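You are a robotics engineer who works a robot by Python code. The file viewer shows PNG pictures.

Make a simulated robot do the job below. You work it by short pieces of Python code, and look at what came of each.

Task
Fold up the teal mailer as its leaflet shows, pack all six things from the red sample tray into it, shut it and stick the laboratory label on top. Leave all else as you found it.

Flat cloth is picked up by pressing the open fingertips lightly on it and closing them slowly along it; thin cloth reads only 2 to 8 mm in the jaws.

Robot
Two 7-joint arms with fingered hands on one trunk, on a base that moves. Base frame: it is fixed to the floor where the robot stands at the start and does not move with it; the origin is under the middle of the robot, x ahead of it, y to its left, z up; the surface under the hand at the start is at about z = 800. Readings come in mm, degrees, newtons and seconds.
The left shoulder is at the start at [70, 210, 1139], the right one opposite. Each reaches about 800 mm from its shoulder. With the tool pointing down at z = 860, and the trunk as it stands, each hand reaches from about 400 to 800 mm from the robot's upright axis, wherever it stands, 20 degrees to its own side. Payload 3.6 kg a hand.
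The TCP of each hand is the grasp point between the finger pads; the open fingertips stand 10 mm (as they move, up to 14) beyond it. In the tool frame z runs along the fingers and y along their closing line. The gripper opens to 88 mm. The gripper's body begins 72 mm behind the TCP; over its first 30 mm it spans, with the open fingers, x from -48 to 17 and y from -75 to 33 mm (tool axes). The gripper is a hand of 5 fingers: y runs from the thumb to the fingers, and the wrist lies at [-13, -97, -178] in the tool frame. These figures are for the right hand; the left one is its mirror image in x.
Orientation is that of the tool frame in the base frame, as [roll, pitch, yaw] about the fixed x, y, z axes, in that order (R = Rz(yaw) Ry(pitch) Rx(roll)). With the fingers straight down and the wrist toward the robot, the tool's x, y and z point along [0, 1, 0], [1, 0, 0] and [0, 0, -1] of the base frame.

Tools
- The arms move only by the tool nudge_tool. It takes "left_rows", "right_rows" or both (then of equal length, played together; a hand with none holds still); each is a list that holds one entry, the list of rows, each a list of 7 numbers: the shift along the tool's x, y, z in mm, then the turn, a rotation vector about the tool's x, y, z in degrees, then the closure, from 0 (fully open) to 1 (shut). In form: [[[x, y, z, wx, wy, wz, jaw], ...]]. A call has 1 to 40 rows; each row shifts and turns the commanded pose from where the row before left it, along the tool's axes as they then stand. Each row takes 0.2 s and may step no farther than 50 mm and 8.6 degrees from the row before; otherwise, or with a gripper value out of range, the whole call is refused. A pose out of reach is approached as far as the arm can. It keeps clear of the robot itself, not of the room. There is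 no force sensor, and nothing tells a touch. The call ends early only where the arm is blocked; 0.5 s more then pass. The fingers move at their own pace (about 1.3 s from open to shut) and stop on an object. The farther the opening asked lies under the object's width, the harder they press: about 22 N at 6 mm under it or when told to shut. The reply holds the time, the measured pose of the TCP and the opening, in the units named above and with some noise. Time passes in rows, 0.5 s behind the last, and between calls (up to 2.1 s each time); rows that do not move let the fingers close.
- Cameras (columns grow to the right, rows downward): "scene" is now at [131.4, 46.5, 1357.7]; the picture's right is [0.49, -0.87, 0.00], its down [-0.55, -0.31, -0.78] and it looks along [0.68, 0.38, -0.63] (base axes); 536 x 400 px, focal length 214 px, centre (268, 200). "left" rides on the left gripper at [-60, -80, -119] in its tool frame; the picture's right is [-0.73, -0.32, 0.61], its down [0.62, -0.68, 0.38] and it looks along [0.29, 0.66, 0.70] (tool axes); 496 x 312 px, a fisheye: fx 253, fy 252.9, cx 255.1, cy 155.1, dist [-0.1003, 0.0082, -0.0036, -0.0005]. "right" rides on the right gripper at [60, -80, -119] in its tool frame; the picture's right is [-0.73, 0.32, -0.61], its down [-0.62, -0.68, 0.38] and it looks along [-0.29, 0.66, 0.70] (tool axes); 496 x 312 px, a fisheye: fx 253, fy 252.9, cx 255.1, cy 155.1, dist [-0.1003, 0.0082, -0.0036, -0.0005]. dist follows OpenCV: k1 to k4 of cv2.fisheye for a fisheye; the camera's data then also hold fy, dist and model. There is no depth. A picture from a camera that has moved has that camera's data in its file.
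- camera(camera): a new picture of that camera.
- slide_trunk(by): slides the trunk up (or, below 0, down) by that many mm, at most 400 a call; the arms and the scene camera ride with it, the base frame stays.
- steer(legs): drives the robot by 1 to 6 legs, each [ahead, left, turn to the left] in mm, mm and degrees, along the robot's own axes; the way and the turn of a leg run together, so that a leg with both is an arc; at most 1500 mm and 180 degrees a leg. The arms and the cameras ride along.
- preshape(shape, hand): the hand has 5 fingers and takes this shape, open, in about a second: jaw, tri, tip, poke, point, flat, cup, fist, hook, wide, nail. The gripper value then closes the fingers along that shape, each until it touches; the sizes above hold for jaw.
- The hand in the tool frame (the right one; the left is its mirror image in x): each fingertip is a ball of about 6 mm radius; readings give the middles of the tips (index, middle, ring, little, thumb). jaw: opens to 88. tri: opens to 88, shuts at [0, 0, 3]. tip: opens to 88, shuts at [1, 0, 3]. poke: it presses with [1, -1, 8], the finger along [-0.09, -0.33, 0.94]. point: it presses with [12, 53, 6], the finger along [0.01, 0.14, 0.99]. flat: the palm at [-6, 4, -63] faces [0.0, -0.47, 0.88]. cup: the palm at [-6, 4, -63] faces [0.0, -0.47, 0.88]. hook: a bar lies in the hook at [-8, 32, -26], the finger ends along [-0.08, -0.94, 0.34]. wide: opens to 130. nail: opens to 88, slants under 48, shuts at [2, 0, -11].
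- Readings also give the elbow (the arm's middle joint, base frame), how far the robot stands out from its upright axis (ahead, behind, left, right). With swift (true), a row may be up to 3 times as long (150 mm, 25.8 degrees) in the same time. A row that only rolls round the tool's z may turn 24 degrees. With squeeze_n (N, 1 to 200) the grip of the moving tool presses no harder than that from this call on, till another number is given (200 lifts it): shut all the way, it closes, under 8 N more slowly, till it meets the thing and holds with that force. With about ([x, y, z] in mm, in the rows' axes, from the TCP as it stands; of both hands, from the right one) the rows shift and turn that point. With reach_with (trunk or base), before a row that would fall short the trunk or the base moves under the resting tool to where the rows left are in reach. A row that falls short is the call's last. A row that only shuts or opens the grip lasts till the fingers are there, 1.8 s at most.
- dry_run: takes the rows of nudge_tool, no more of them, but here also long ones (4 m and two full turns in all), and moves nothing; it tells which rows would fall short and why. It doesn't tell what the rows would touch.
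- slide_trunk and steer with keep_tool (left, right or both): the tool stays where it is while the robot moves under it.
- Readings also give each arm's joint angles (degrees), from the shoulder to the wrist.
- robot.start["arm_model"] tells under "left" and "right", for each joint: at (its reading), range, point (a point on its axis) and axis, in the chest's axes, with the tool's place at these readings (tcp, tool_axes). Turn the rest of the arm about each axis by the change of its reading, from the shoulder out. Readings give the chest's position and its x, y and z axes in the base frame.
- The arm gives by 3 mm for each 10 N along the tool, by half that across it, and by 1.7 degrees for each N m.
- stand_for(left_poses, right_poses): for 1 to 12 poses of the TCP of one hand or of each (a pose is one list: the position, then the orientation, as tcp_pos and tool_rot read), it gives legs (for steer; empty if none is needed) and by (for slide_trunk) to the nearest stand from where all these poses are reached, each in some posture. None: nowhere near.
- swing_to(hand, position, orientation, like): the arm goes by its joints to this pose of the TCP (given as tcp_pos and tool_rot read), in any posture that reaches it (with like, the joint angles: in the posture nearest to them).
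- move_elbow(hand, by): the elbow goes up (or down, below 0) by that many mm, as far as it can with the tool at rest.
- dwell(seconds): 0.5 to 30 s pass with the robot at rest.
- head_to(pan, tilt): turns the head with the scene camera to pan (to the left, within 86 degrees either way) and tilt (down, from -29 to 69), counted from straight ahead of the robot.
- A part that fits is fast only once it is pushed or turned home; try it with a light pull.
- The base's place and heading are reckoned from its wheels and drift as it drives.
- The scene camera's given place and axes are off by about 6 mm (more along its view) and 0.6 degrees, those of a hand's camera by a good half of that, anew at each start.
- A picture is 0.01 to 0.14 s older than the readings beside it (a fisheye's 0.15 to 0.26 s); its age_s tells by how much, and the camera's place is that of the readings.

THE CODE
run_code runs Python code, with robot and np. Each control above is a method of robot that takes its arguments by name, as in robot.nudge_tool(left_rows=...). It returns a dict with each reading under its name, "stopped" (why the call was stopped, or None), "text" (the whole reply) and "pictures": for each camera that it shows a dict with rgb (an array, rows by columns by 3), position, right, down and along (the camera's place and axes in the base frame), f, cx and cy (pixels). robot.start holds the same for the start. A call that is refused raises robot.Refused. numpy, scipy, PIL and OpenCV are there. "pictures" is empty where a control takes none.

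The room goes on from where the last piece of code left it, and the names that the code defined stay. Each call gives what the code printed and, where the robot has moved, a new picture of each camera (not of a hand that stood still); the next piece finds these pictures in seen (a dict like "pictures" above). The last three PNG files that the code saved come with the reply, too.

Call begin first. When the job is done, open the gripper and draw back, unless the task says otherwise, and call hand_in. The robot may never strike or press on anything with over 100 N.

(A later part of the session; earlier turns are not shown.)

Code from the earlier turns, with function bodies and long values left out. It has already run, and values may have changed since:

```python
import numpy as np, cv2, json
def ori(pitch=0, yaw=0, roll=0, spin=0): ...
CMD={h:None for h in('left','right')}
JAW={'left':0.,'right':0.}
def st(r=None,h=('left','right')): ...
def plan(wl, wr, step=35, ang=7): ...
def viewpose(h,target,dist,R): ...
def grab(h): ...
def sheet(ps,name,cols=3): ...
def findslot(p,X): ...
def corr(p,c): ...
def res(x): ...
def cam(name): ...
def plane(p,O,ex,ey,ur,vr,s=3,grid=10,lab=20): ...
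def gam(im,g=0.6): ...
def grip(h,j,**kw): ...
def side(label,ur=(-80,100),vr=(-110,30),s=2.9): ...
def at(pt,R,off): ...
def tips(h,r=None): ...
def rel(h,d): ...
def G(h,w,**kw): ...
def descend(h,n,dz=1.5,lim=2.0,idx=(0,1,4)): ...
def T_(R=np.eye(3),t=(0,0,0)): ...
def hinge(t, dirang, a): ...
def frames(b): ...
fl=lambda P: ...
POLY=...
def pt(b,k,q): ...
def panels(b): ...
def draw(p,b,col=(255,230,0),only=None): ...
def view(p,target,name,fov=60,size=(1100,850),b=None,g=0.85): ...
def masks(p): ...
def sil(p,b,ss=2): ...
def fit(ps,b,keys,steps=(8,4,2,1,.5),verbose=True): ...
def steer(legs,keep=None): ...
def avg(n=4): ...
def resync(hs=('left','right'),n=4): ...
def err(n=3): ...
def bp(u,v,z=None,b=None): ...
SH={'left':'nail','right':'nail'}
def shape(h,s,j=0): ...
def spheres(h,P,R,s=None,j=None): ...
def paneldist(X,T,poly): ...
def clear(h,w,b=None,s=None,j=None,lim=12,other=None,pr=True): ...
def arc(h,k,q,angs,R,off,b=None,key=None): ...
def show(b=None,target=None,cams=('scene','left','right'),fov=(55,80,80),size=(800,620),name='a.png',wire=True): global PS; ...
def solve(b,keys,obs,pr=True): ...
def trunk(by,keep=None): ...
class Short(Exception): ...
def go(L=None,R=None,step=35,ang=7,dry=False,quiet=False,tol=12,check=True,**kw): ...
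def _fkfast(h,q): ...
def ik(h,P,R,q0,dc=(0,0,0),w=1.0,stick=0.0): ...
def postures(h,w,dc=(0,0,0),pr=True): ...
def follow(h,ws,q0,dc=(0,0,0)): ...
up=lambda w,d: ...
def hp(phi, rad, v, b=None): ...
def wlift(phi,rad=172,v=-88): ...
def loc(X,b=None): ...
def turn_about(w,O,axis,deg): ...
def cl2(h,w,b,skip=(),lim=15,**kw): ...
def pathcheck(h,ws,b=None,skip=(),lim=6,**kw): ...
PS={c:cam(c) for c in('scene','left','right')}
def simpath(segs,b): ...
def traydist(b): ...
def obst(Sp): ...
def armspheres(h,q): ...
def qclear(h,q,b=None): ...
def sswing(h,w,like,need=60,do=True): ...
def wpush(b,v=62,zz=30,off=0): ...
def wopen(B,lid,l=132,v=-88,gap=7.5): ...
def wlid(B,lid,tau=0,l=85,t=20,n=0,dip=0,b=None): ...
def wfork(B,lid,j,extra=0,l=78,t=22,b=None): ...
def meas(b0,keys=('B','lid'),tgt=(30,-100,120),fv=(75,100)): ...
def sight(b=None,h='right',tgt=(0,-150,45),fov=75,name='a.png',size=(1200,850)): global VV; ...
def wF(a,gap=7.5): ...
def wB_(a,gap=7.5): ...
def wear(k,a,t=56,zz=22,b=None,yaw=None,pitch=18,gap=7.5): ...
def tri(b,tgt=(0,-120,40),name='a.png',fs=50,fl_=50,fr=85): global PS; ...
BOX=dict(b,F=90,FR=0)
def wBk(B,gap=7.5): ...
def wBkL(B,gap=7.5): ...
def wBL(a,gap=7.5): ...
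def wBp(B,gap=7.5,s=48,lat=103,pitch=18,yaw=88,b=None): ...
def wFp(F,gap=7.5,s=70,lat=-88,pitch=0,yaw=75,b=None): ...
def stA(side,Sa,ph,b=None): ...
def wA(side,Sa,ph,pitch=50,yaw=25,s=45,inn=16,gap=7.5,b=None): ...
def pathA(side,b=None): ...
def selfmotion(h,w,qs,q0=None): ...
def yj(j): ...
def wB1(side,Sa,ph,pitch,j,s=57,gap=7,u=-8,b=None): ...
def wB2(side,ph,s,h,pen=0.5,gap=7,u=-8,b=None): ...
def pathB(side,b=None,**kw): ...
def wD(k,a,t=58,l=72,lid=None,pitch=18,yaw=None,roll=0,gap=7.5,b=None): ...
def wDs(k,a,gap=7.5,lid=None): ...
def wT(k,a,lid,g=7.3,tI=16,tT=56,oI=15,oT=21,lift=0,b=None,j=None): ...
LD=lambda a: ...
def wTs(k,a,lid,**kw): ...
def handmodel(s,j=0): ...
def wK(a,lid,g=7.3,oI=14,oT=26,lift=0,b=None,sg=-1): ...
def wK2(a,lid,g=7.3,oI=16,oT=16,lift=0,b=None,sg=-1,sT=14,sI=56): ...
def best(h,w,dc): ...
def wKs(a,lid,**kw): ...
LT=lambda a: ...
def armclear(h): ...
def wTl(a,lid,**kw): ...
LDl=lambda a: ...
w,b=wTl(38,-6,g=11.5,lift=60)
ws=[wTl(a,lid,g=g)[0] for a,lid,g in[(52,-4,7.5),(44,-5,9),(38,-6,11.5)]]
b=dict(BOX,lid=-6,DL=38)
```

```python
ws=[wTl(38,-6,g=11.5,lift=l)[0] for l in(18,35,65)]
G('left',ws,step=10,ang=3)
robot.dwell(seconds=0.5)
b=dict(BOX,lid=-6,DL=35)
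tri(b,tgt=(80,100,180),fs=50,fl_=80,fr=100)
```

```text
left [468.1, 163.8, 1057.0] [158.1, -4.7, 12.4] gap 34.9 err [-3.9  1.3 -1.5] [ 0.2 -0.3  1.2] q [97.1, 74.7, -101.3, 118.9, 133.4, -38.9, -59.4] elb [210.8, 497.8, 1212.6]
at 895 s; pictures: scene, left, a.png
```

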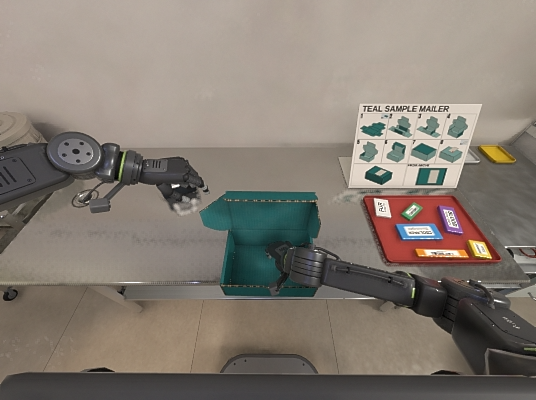

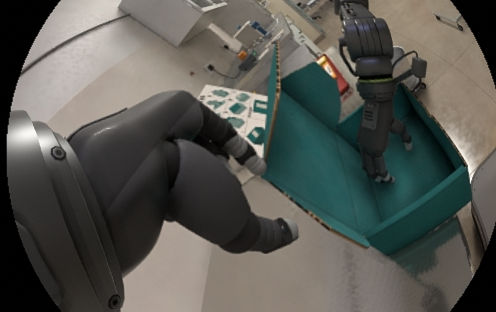

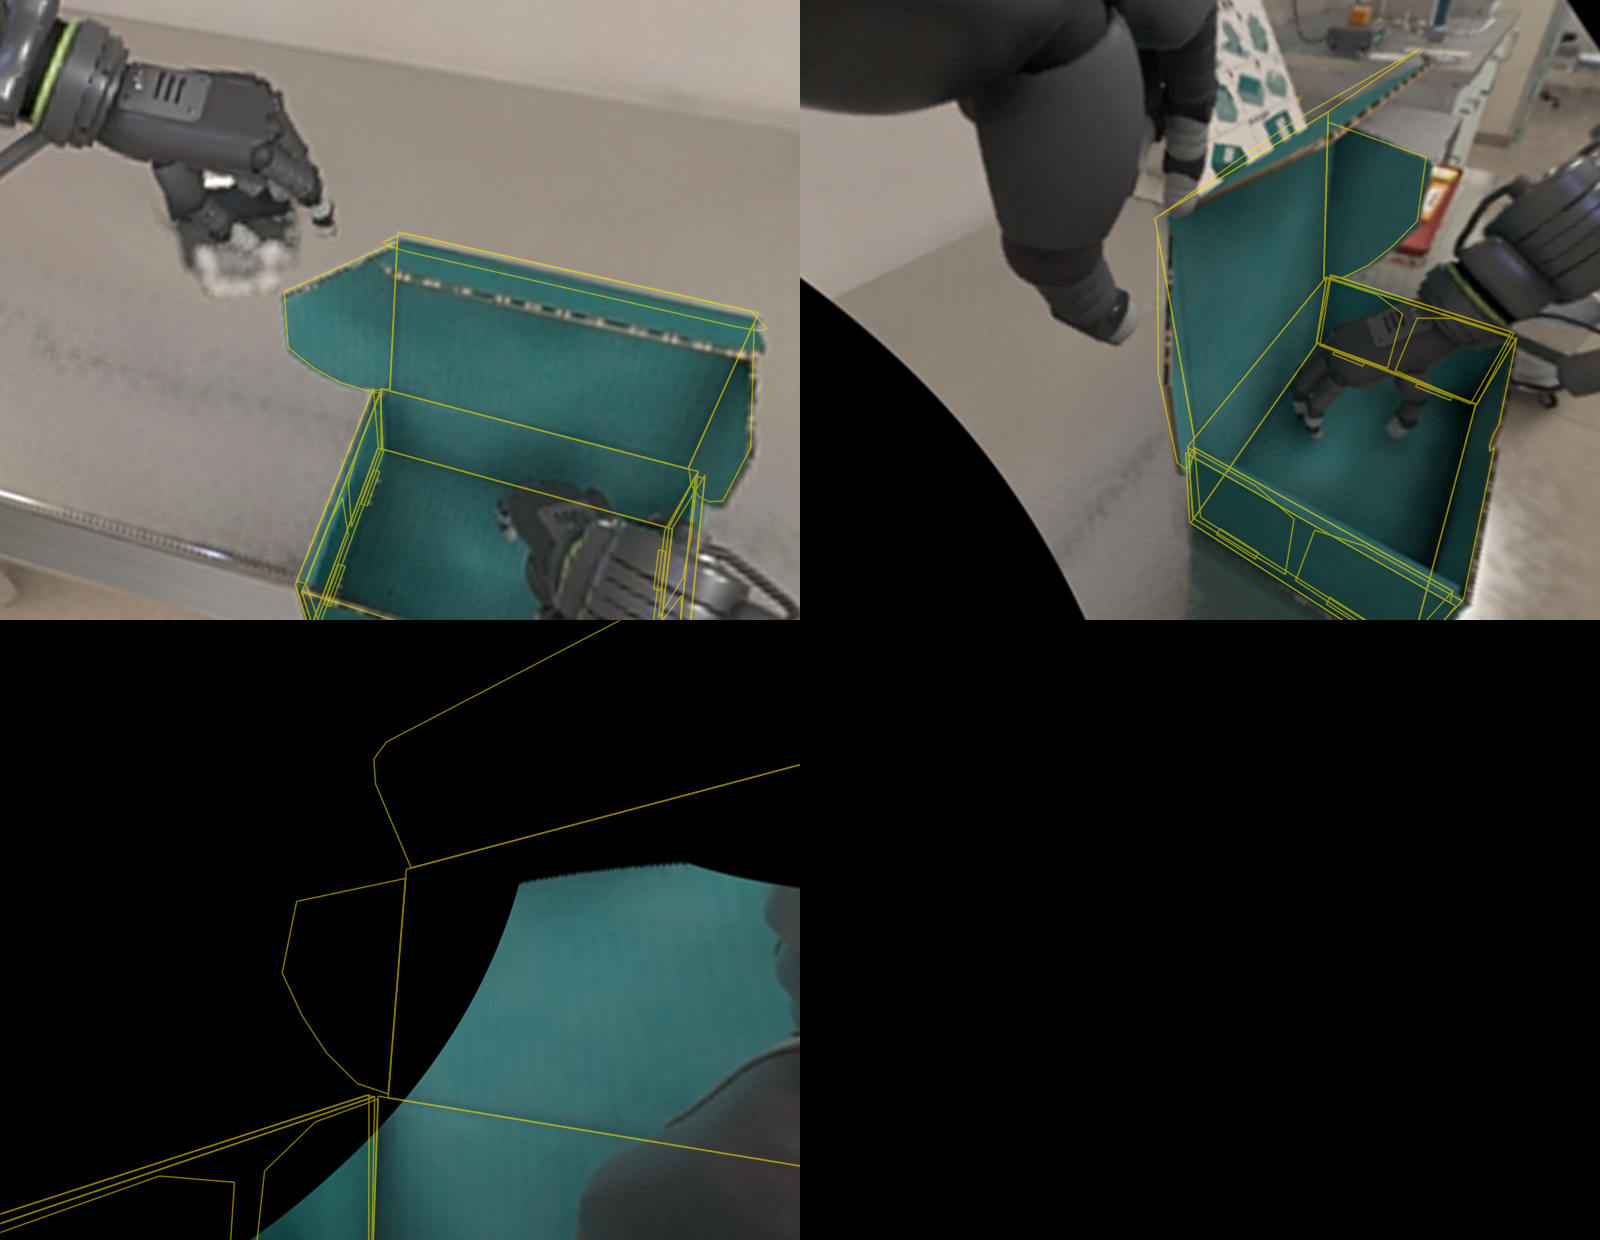

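```python
b=dict(BOX,lid=-3,DL=33,T=60)
b=fit([PS['scene'],PS['left']],b,['lid','DL','DR'],steps=(2,1,.5))
T=pt(b,'base',(80,0,180))
sheet([view(PS['scene'],T,None,fov=50,size=(900,700),b=b),view(PS['left'],T,None,fov=70,size=(900,700),b=b)],'a.png',2)
print(POLY['T'],POLY['DL'])
```

```text
{'lid': -3.5, 'DL': 35, 'DR': 86.5} cost 3510
[(0, -104), (60, -102), (73, -96), (78, -84), (78, 84), (73, 96), (60, 102), (0, 104)] [(0, -2), (18, -6), (38, -21), (56, -41), (73, -66), (73, -116), (0, -141)]
at 895 s; pictures: a.png
```

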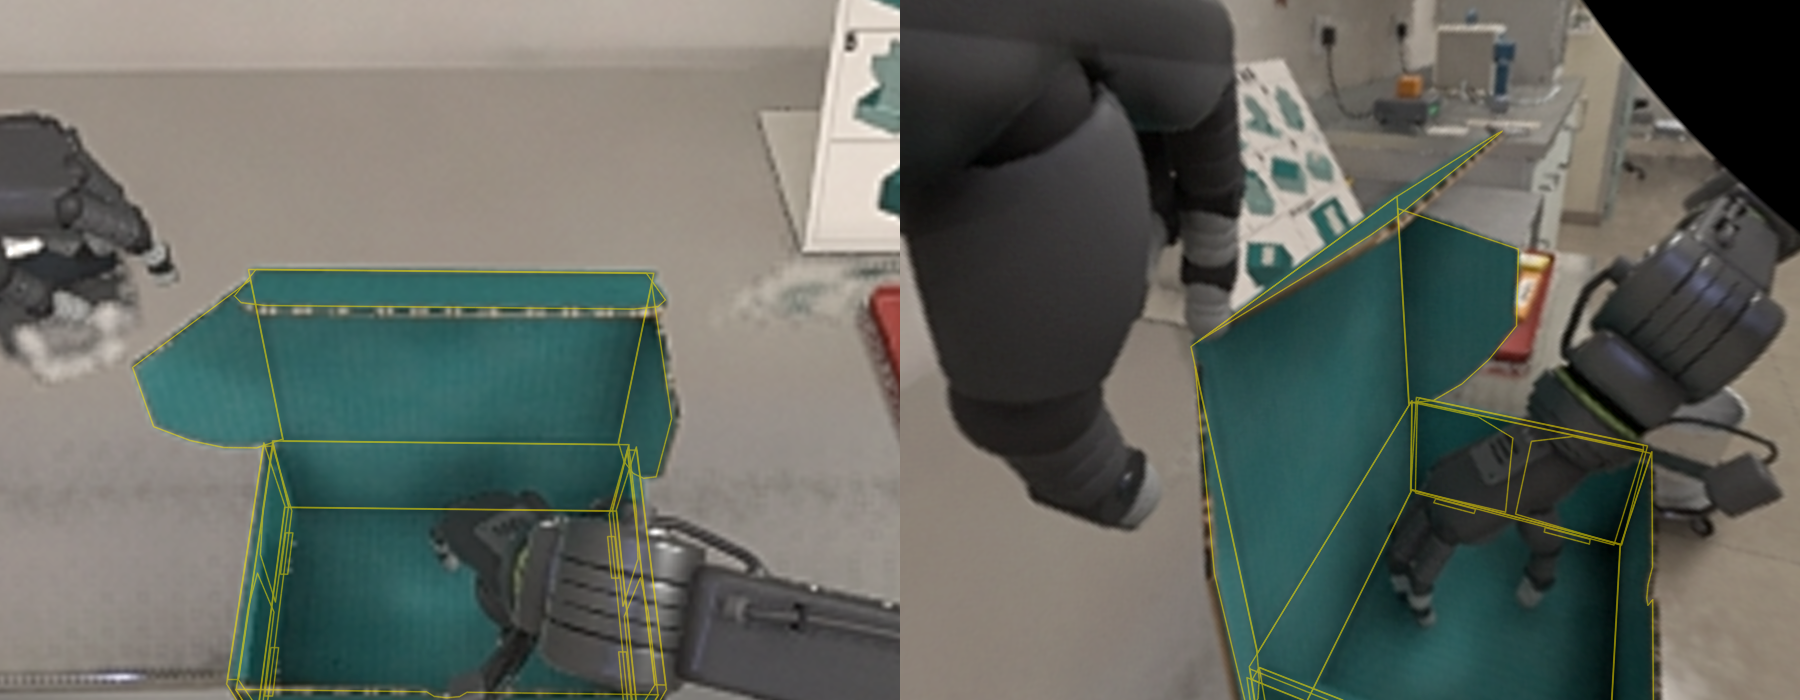

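```python
BOX.update(lid=-3.5,DL=35,DR=86,T=63)
for l in(56,72):
  for a,lid in[(35,-3.5),(50,2),(70,2),(90,-3),(110,-8),(123,-12)]:
    w,b=wD('DL',a,t=np.interp(a,[0,60,120],[56,56,54]),l=l,lid=lid,yaw=np.interp(a,[0,60,120],[84,85,78]),roll=np.interp(a,[0,50],[6,0]))
    print(l,a,w[0].round(0),cl2('left',w,b,lim=15,s='point',j=0))
```

```text
56 35 [477. 208. 926.] [(0.2, 'DL', 'f0')]
56 50 [460. 200. 924.] [(0.2, 'DL', 'f0')]
56 70 [448. 185. 924.] [(0.2, 'DL', 'f0')]
56 90 [445. 166. 929.] [(0.2, 'DL', 'f0')]
56 110 [449. 147. 933.] [(0.2, 'DL', 'f0')]
56 123 [457. 135. 934.] [(0.2, 'DL', 'f0')]
72 35 [479. 208. 942.] [(0.2, 'DL', 'f0')]
72 50 [460. 200. 940.] [(0.2, 'DL', 'f0')]
72 70 [448. 185. 940.] [(0.2, 'DL', 'f0')]
72 90 [446. 166. 945.] [(0.2, 'DL', 'f0')]
72 110 [452. 147. 948.] [(0.2, 'DL', 'f0')]
72 123 [461. 135. 950.] [(0.2, 'DL', 'f0')]
at 895 s; pictures: none, as the robot has not moved
```

```python
def wDl(a,lid,gap=7.5,l=None):
    return wD('DL',a,t=np.interp(a,[0,60,120],[55,56,54]),l=np.interp(a,[60,100],[58,70]) if l is None else l,lid=lid,yaw=np.interp(a,[0,60,120],[84,85,78]),roll=np.interp(a,[0,50],[6,0]),gap=gap)
w0,b=wDl(35,-3.5,gap=22)
print(w0[0])
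G('left',[(np.array([492,245,1050.]),w0[1])],step=25)
shape('left','point')
ws=[up(w0,[8,8,50]),w0]
pathcheck('left',ws,b)
G('left',ws,step=20)
tri(b,tgt=(80,130,150),fs=50,fl_=80,fr=100)
```

```text
[489.8 215.8 926.8]
left [486.9, 245.4, 1047.6] [162.1, 1.3, 5.5] gap 34.9 err [-5.1  0.4 -2.4] [ 0.1 -0.5  1. ] q [93.5, 73.5, -97.2, 99.6, 142.5, -62.8, -73.0] elb [210.7, 494.3, 1210.3]
left point [[-12.2, 52.9, -0.4], [8.1, -6.0, -47.6], [20.9, -8.4, -52.1], [31.0, -8.3, -56.4], [-14.9, 25.9, -22.8]] None
left path 10 steps; worst []
left [485.7, 214.8, 925.0] [162.0, 1.3, 5.5] gap 0.0 err [-4.1 -1.  -1.8] [ 0.  -0.5  1. ] q [80.1, 67.0, -103.0, 96.8, 144.7, -48.6, -87.3] elb [240.6, 482.8, 1177.3]
at 901 s; pictures: scene, left, a.png
```

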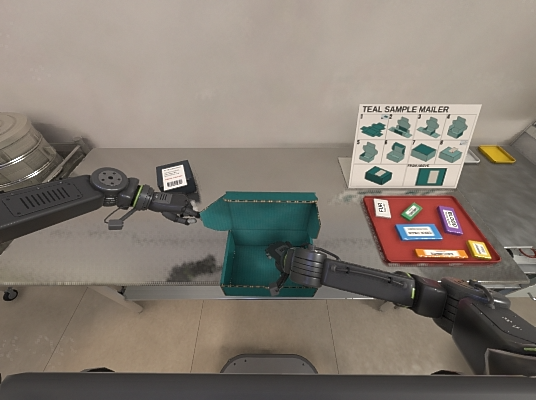

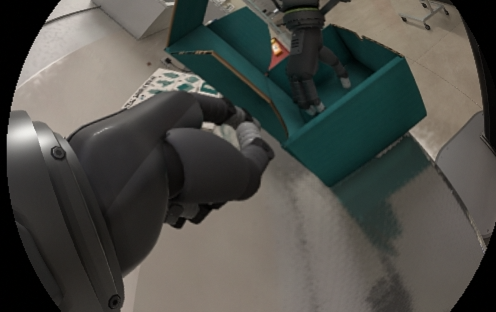

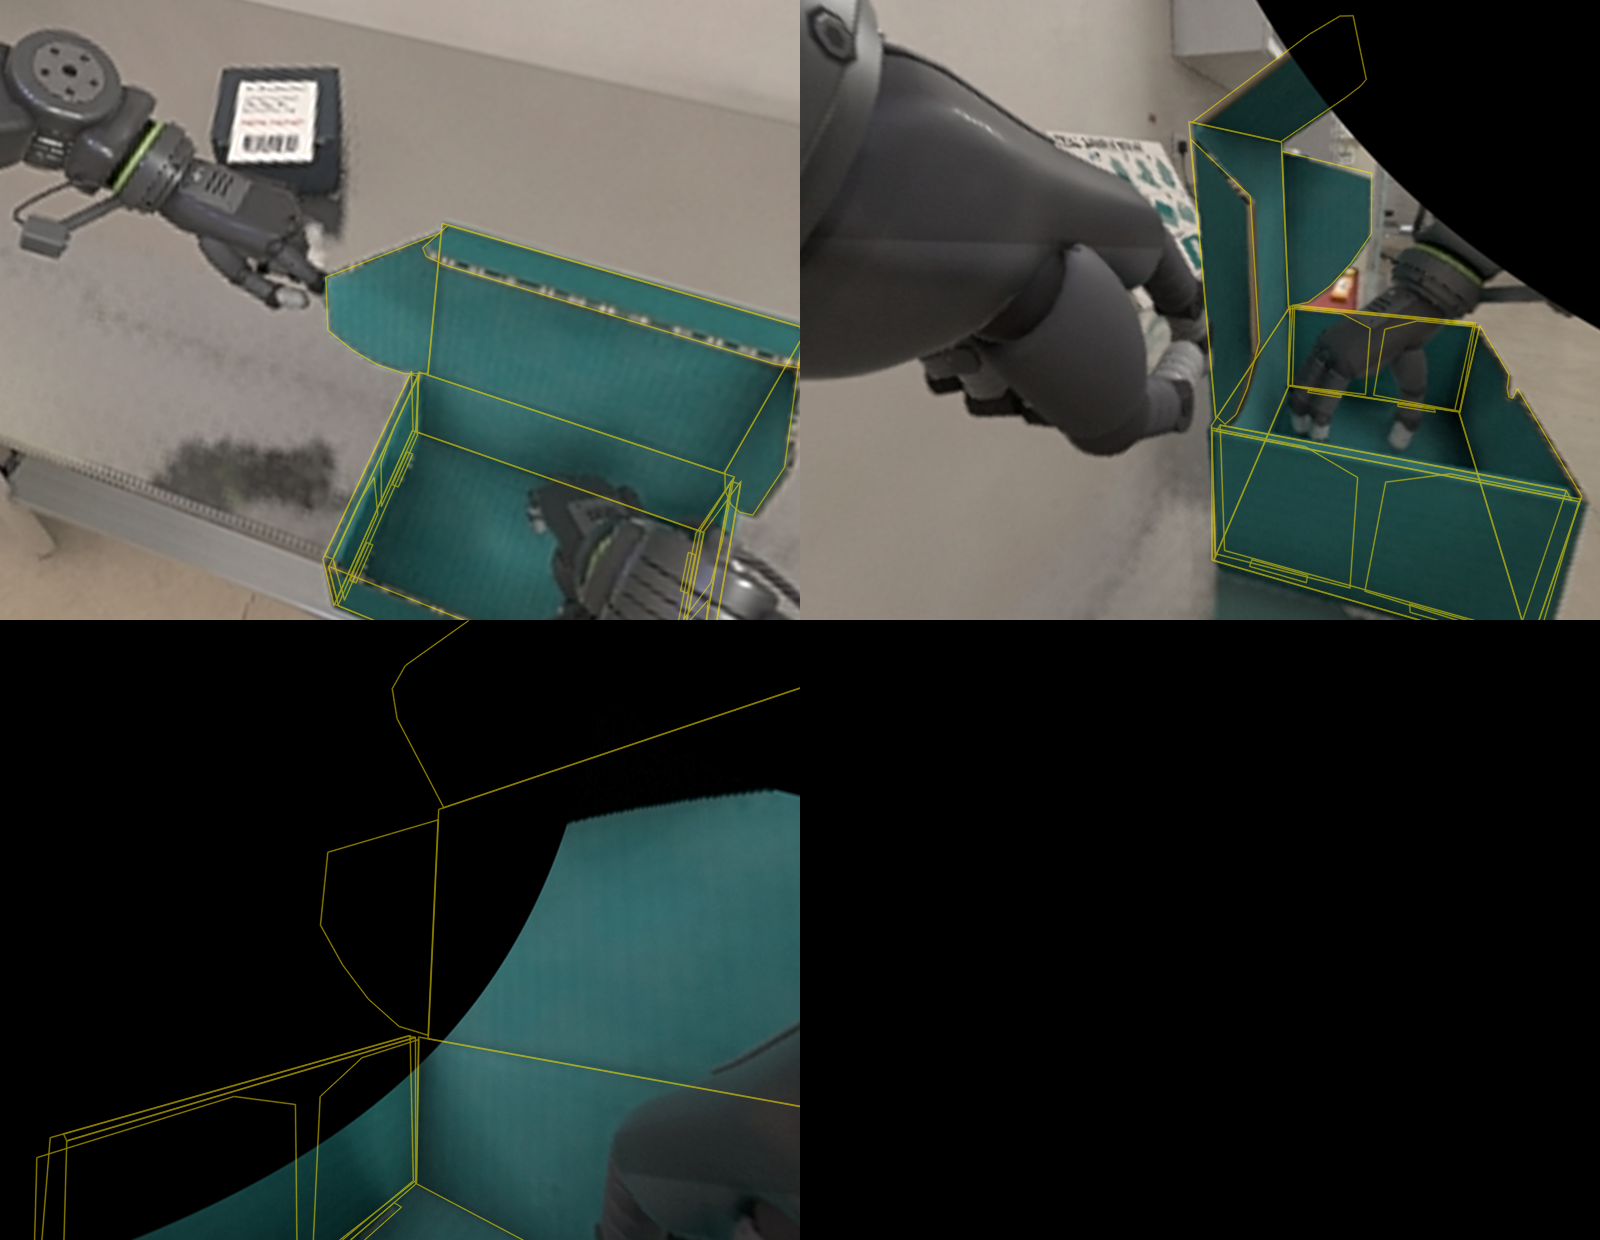

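```python
off=np.array([3.5,0.5,1.5])
ws=[up(wDl(a,lid)[0],off) for a,lid in[(35,-3.5),(42,-1),(50,1),(62,2)]]
G('left',ws,step=6,ang=3)
b=wDl(62,2)[1]
tri(b,tgt=(80,130,150),fs=50,fl_=80,fr=100)
```

```text
left [453.5, 191.6, 926.1] [161.9, -0.3, 5.7] gap 80.6 err [-2.4 -0.  -2.1] [-0.1 -0.3  1.4] q [79.8, 70.6, -103.7, 107.7, 139.6, -41.3, -82.9] elb [223.0, 488.4, 1177.9]
at 904 s; pictures: scene, left, a.png
```

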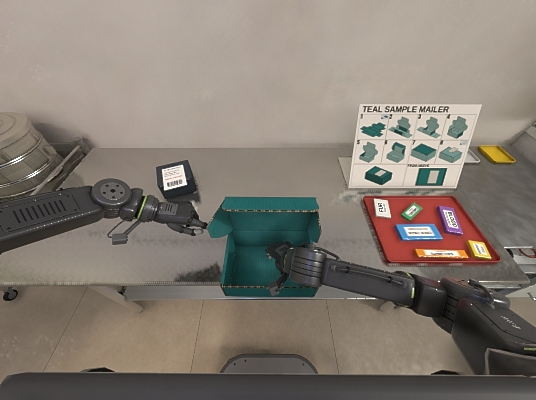

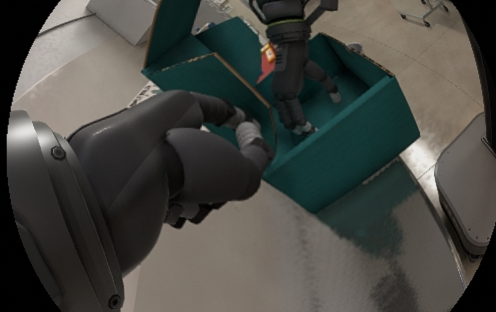

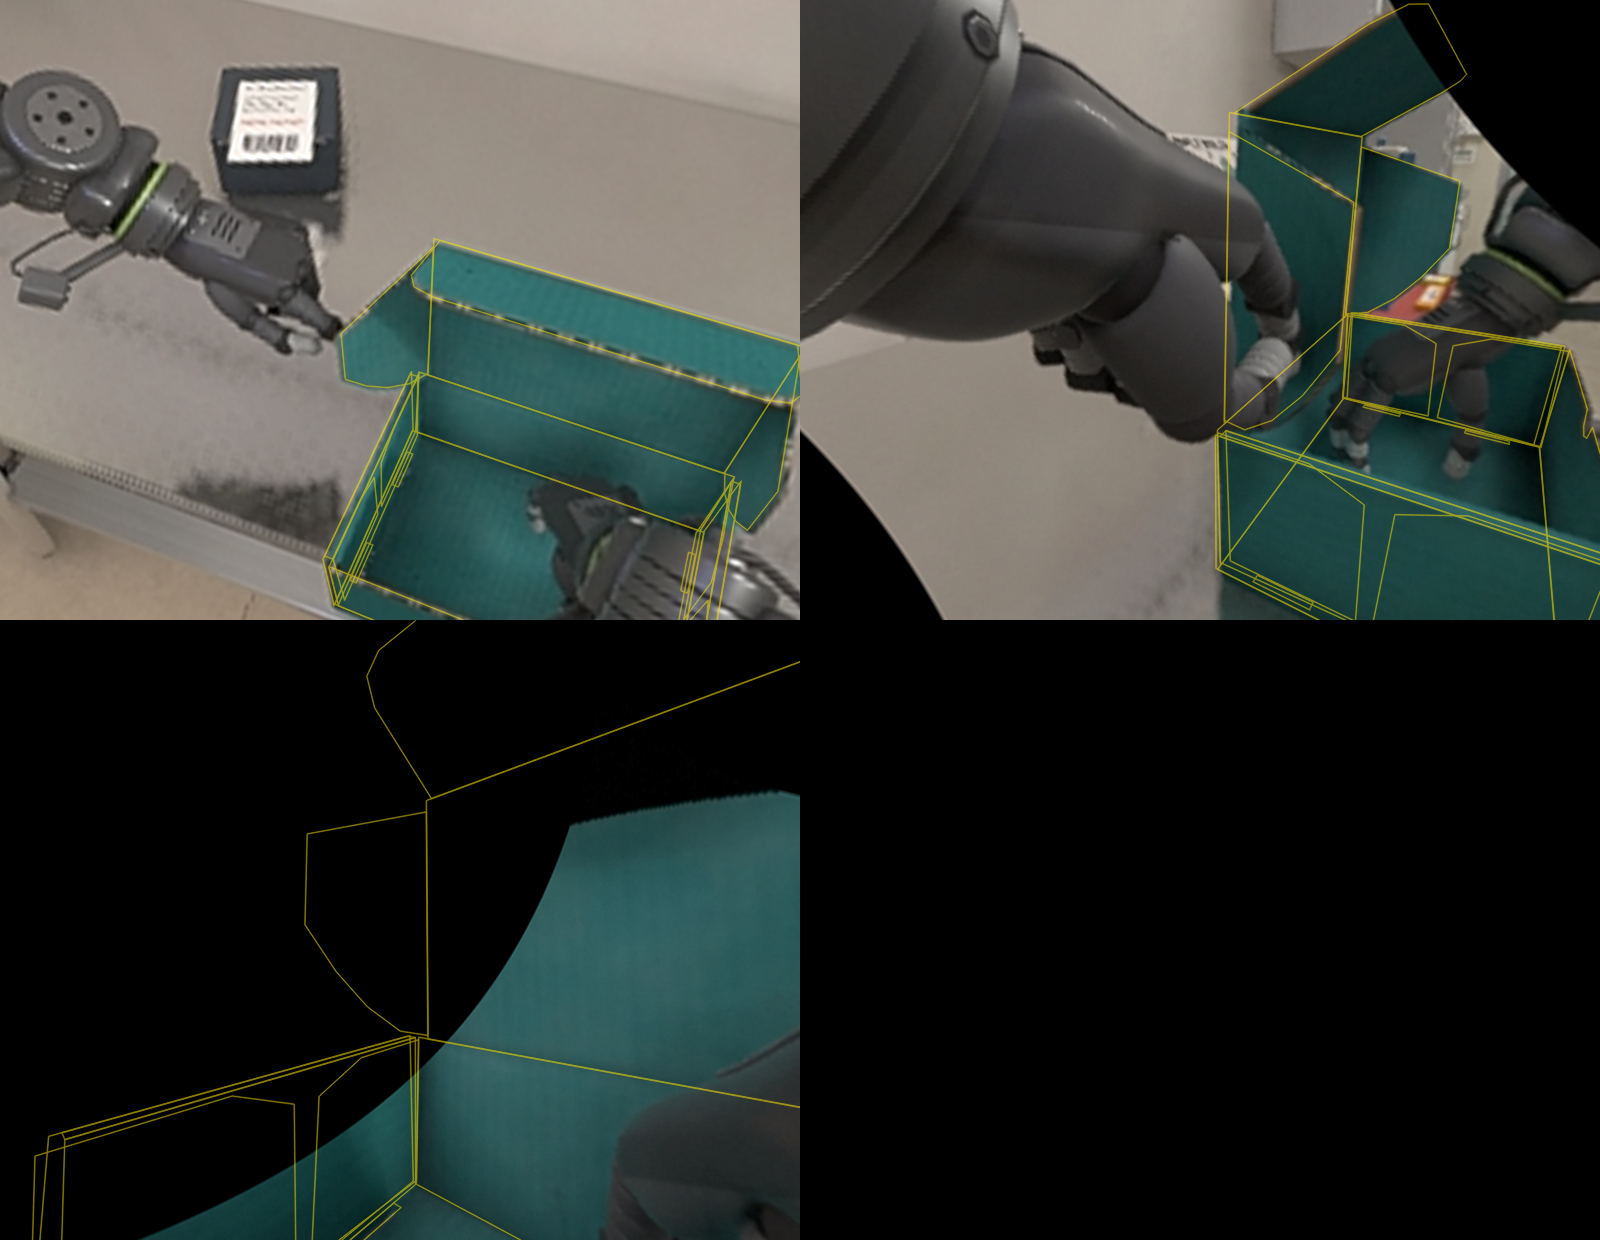

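```python
off=np.array([3,0.,2])
ws=[up(wDl(a,lid)[0],off) for a,lid in[(75,3),(90,1),(105,-3)]]
G('left',ws,step=7,ang=3)
b=wDl(105,-3)[1]
tri(b,tgt=(60,80,150),fs=50,fl_=80,fr=100)
```

```text
left [446.8, 151.2, 943.1] [162.1, -0.3, 10.2] gap 0.0 err [-1.1 -0.7 -1.5] [ 0.1 -0.3  0.9] q [83.4, 69.5, -106.2, 116.2, 130.2, -31.3, -67.1] elb [230.4, 484.5, 1181.4]
at 906 s; pictures: scene, left, a.png
```

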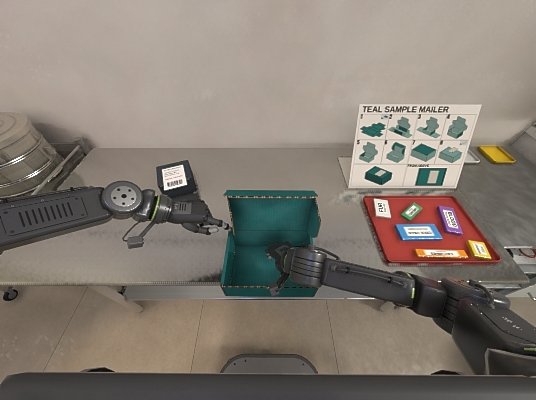

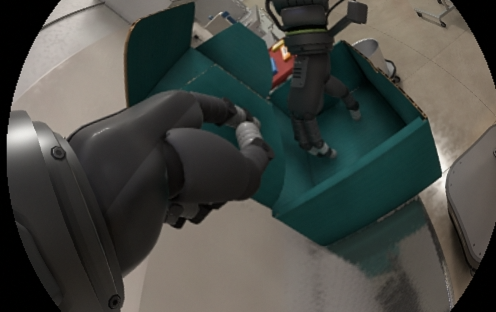

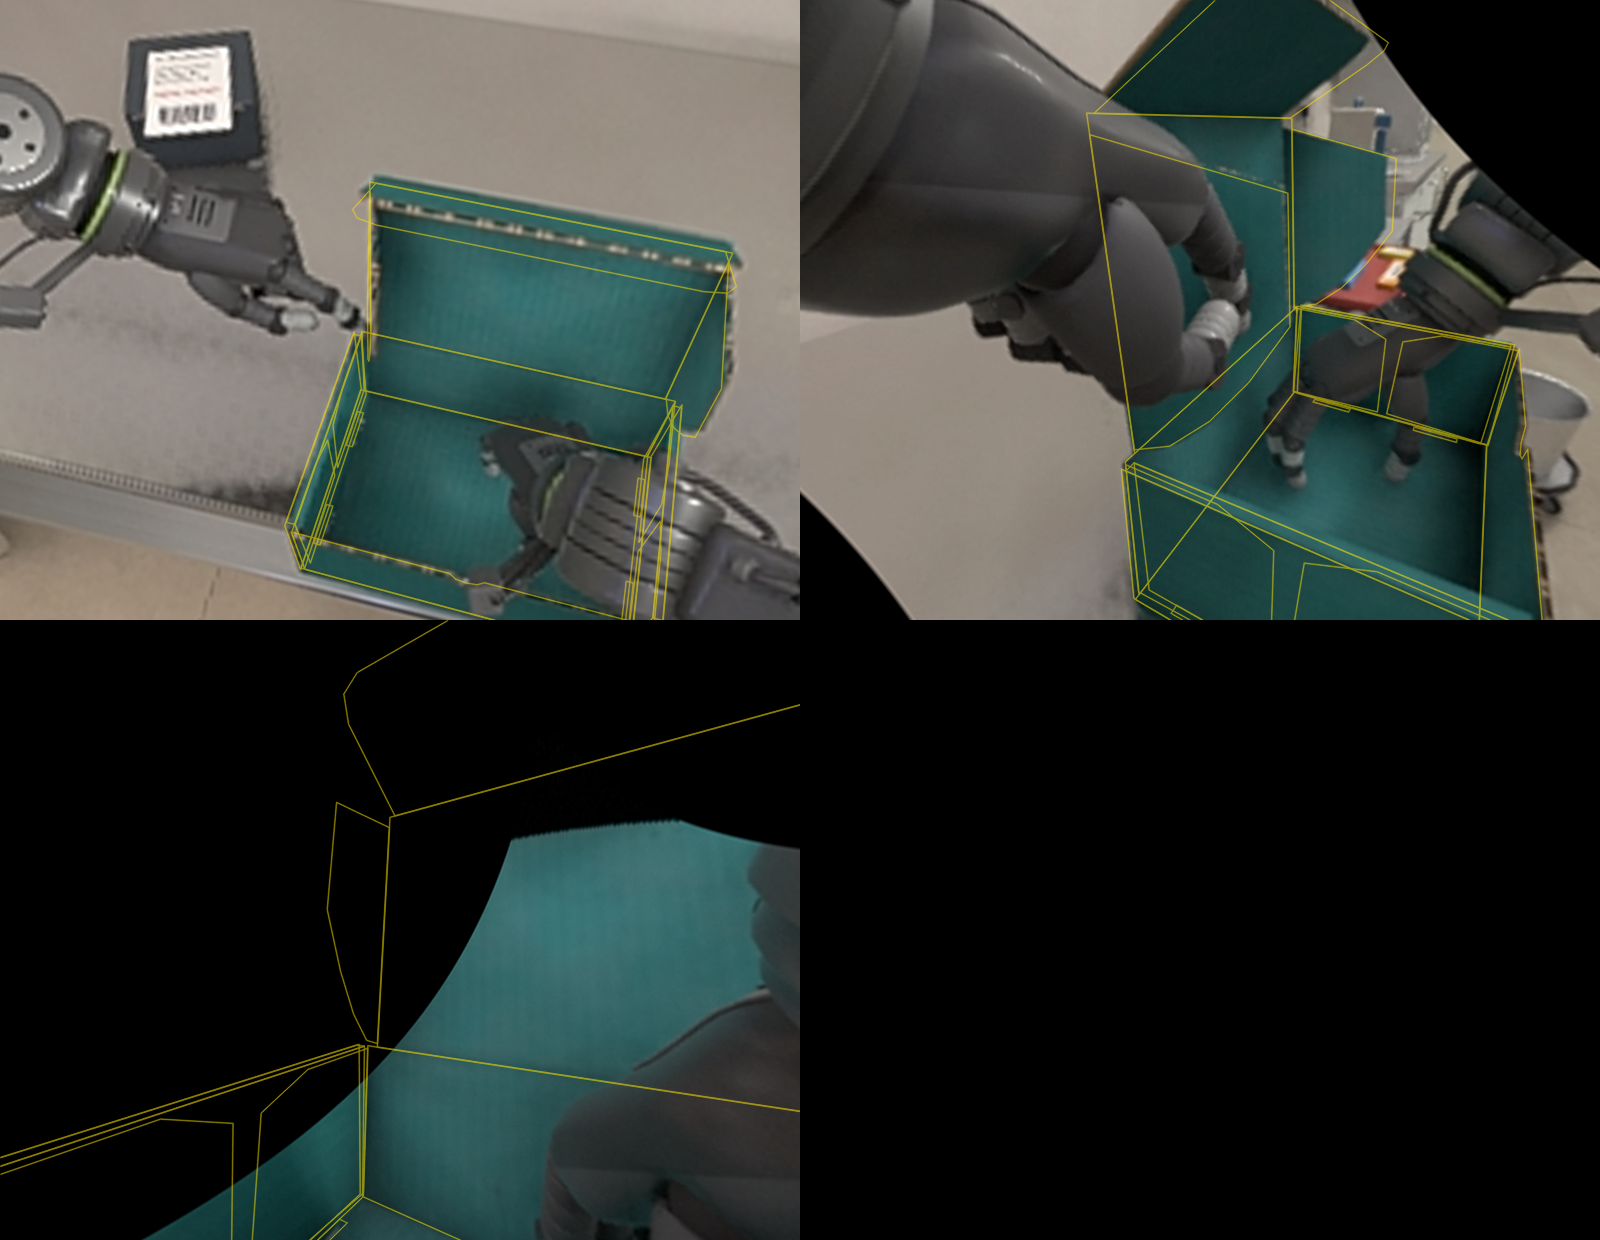

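```python
off=np.array([1.5,0.5,1.5])
ws=[up(wDl(a,lid)[0],off) for a,lid in[(114,-9),(124,-14)]]
G('left',ws,step=6,ang=3)
b1=wDl(124,-14)[1]; p1=cam('scene'); p1l=cam('left')
robot.dwell(seconds=0.5)
ws=[up(wDl(a,lid)[0],off) for a,lid in[(110,-12),(95,-10),(80,-9),(68,-9)]]
G('left',ws,step=12,ang=4)
robot.dwell(seconds=0.5)
b=dict(BOX,lid=-9,DL=86); p2=cam('scene'); p2l=cam('left')
T=pt(b,'base',(60,40,150))
sheet([view(p1,T,None,fov=45,size=(800,620),b=b1),view(p1l,T,None,fov=80,size=(800,620),b=b1),view(p2,T,None,fov=45,size=(800,620),b=b),view(p2l,T,None,fov=80,size=(800,620),b=b)],'a.png',2)
```

```text
left [462.5, 133.7, 951.0] [161.8, -0.5, 11.9] gap 80.5 err [-2.5 -1.3  0.6] [-0.1 -0.5  0.8] q [86.6, 65.6, -108.4, 114.8, 129.5, -28.3, -63.2] elb [248.1, 475.6, 1189.6]
left [460.4, 185.7, 938.3] [162.1, -0.5, 6.0] gap 80.5 err [-2.2 -0.8  0.1] [ 0.1 -0.5  1. ] q [80.4, 70.0, -102.3, 108.0, 138.1, -41.3, -79.7] elb [228.4, 486.5, 1180.2]
at 911 s; pictures: scene, left, a.png
```

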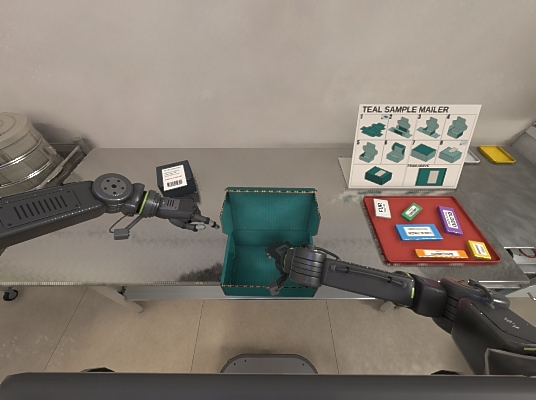

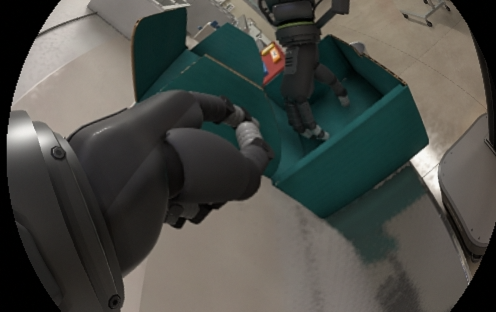

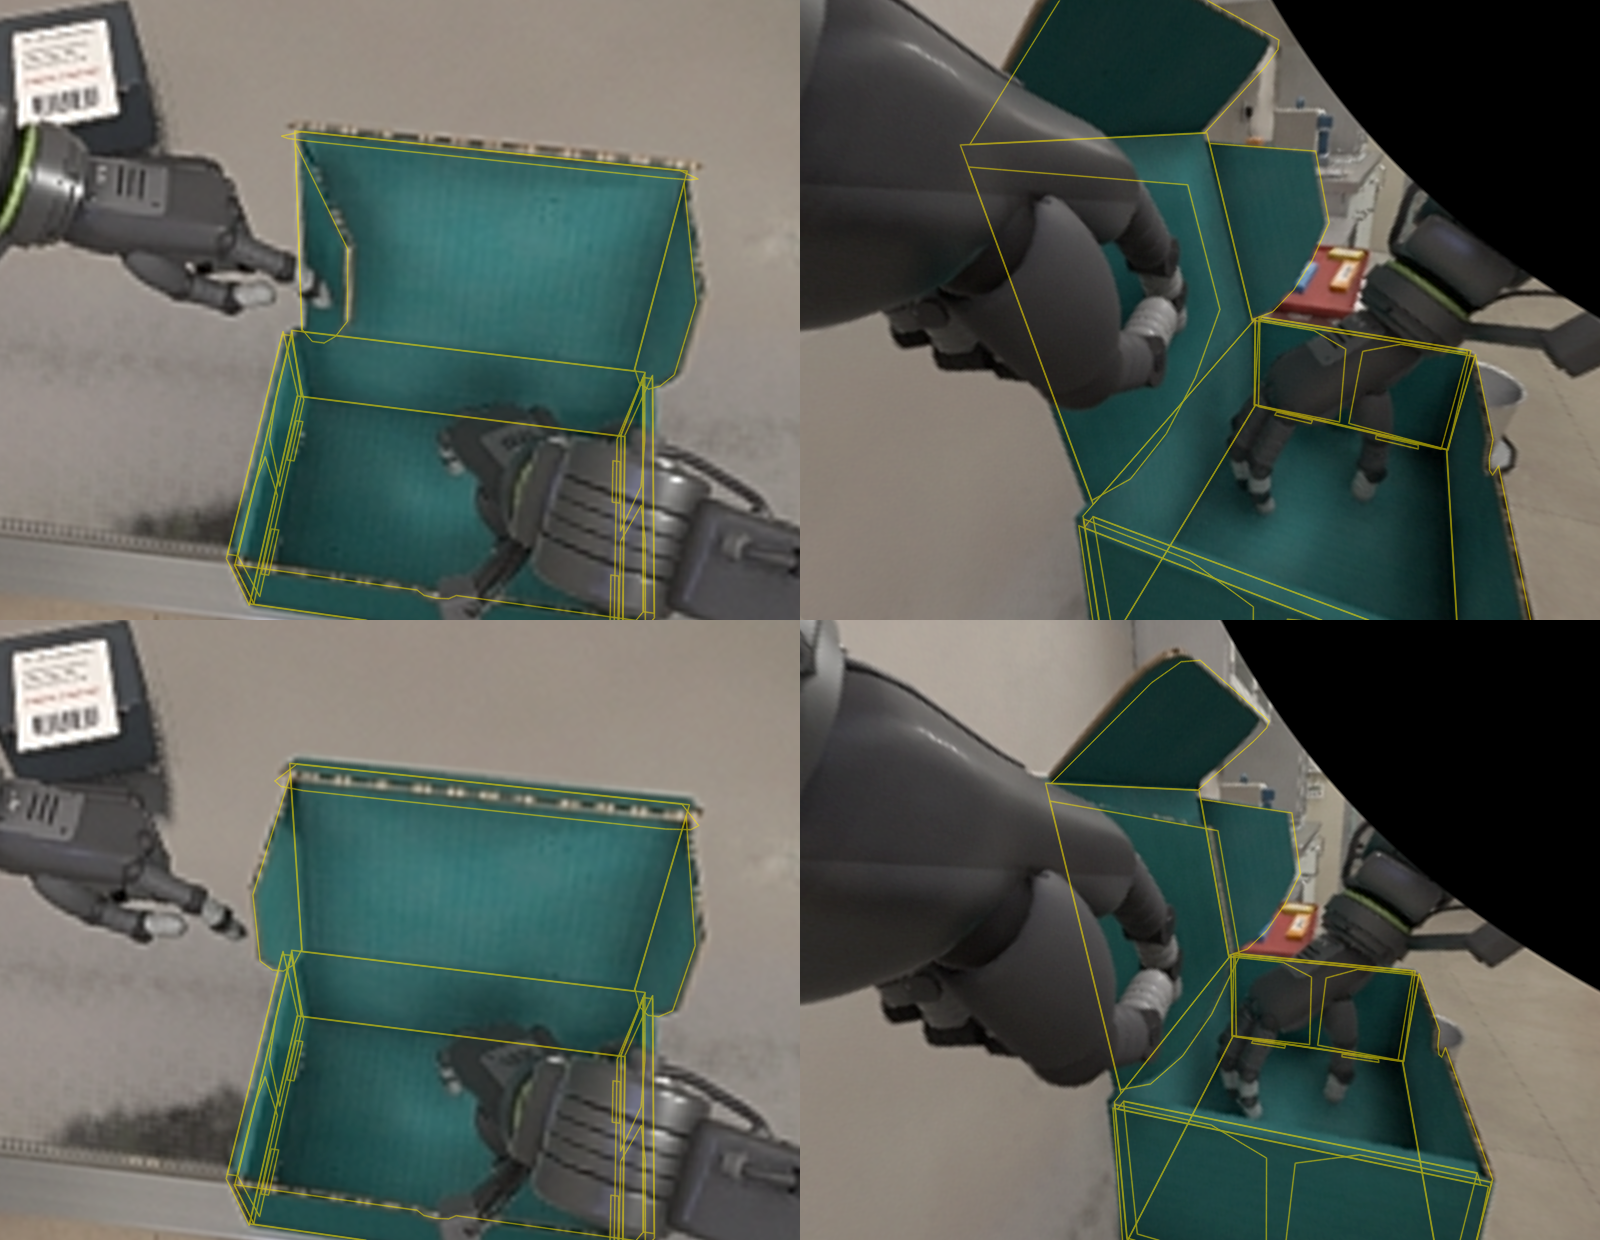

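```python
BOX.update(lid=-10,DL=86,DR=85,T=60)
G('left',[rel('left',(-5,40,10)),rel('left',(-30,130,80))],step=30)
for yaw in(30,15,0):
  for u,v in[(5,0),(20,10),(25,10),(30,10)]:
    w=(bp(u,v,817),ori(0,yaw+BOX['th'])); print(yaw,u,v,cl2('right',w,BOX,skip=('base','table'),lim=15,j=0.4))
```

```text
left [429.9, 315.8, 1017.1] [162.0, -0.4, 6.1] gap 80.5 err [-2.7 -0.7 -1.1] [ 0.  -0.4  1.1] q [84.0, 88.0, -92.7, 103.6, 143.1, -66.9, -84.7] elb [136.5, 513.2, 1204.8]
30 5 0 [(10.6, 'B', 'f3')]
30 20 10 [(-4.4, 'B', 'f3'), (1.9, 'B', 'f2'), (8.8, 'B', 'f1'), (10.2, 'lid', 'f3'), (11.5, 'B', 'palm')]
30 25 10 [(-7.2, 'B', 'f3'), (-3.1, 'B', 'f2'), (3.8, 'B', 'f1'), (6.0, 'lid', 'f3'), (6.6, 'B', 'palm')]
30 30 10 [(-7.3, 'B', 'f3'), (-6.5, 'B', 'f2'), (-1.2, 'B', 'f1'), (1.6, 'lid', 'f3'), (1.7, 'B', 'palm')]
15 5 0 [(15.0, 'B', 'f3')]
15 20 10 [(-0.0, 'B', 'f3'), (3.1, 'B', 'f2'), (6.7, 'B', 'f1'), (10.3, 'B', 'f0'), (14.9, 'lid', 'f3')]
15 25 10 [(-5.0, 'B', 'f3'), (-1.9, 'B', 'f2'), (1.7, 'B', 'f1'), (5.3, 'B', 'f0'), (10.7, 'lid', 'f3')]
15 30 10 [(-7.2, 'B', 'f3'), (-6.9, 'B', 'f2'), (-3.3, 'B', 'f1'), (0.3, 'B', 'f0'), (6.6, 'lid', 'f3')]
0 5 0 []
0 20 10 [(7.5, 'B', 'f0'), (7.5, 'B', 'f1'), (7.6, 'B', 'f2'), (7.8, 'B', 'f3')]
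0 25 10 [(2.5, 'B', 'f0'), (2.5, 'B', 'f1'), (2.6, 'B', 'f2'), (2.8, 'B', 'f3')]
0 30 10 [(-2.5, 'B', 'f0'), (-2.5, 'B', 'f1'), (-2.4, 'B', 'f2'), (-2.2, 'B', 'f3'), (13.4, 'lid', 'f3')]
at 913 s; pictures: scene, left
```

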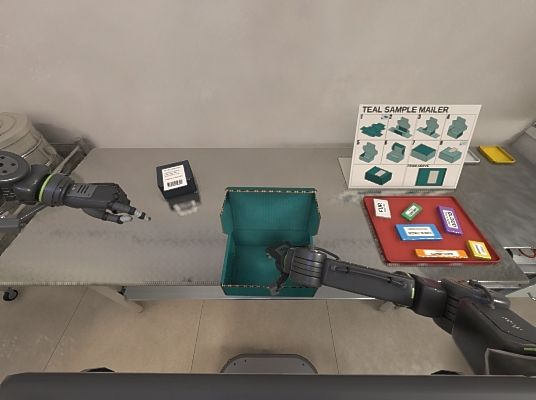

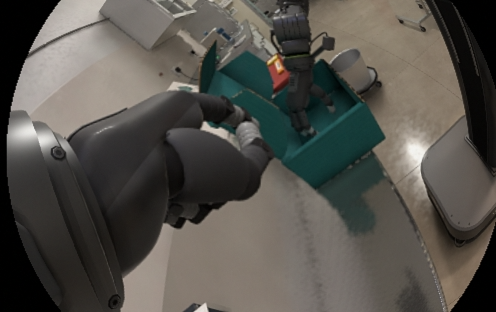

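```python
R=ori(5,0)
ws=[(bp(5,-22,818),CMD['right'][1]),(bp(8,0,819),ori(3,12)),(bp(18,15,820),R)]
pathcheck('right',ws,BOX,skip=('table',))
for u in(25,30,33): print(u,cl2('right',(bp(u,15,820),R),BOX,skip=('table',),lim=12))
G('right',ws+[(bp(85,15,820),R)],step=10,ang=5,dry=True)
```

```text
right path 8 steps; worst []
25 [(5.5, 'B', 'f2'), (5.6, 'B', 'f1'), (5.8, 'B', 'f0'), (6.1, 'B', 'f3'), (6.4, 'base', 'th')]
30 [(0.6, 'B', 'f1'), (0.6, 'B', 'f2'), (0.8, 'B', 'f0'), (1.1, 'B', 'f3'), (6.4, 'base', 'th')]
33 [(-2.4, 'B', 'f1'), (-2.4, 'B', 'f2'), (-2.2, 'B', 'f0'), (-1.9, 'B', 'f3'), (6.4, 'base', 'th')]
15 rows: ['every row is in reach']
at 913 s; pictures: scene
```

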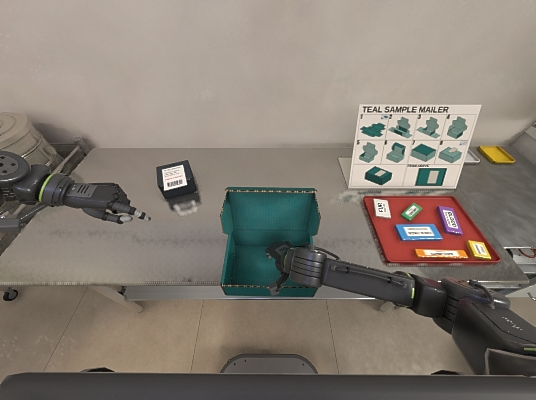

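```python
G('right',ws,step=12,ang=5)
p0=bp(88,15,820)
G('right',[(p0,R)],step=7)
G('right',[(p0+[-18,0,3],R)],step=10)
b=dict(BOX,x=BOX['x']+57,th=0)
p=cam('scene'); pl=cam('left')
b=fit([p,pl],b,['x','y','th'],steps=(4,2,1,.5))
T=pt(b,'base',(20,0,100))
sheet([view(p,T,None,fov=50,size=(900,700),b=b),view(pl,T,None,fov=70,size=(900,700),b=b)],'a.png',2)
```

```text
right [426.8, 12.7, 822.1] [175.0, 0.0, 90.2] gap 52.5 err [-0.9 -1.7  2.1] [-0.  -0.   0.2] q [86.0, 5.1, -130.7, 114.9, 29.1, -81.0, 132.9] elb [404.1, -217.1, 1165.5]
right [498.4, 13.6, 821.3] [175.1, 0.1, 90.3] gap 52.8 err [0.7 0.3 1.3] [-0.1  0.1  0.3] q [85.9, 8.5, -127.1, 103.5, 30.9, -71.0, 121.9] elb [402.8, -234.0, 1167.3]
right [480.1, 12.2, 825.4] [175.0, 0.1, 90.2] gap 52.8 err [ 0.4 -1.1  2.4] [-0.1 -0.   0.2] q [84.9, 8.5, -127.4, 106.6, 29.3, -74.1, 124.1] elb [401.0, -235.3, 1165.4]
{'x': 471.5, 'y': 5.7, 'th': -6.0} cost 3007
at 919 s; pictures: scene, right, a.png
```

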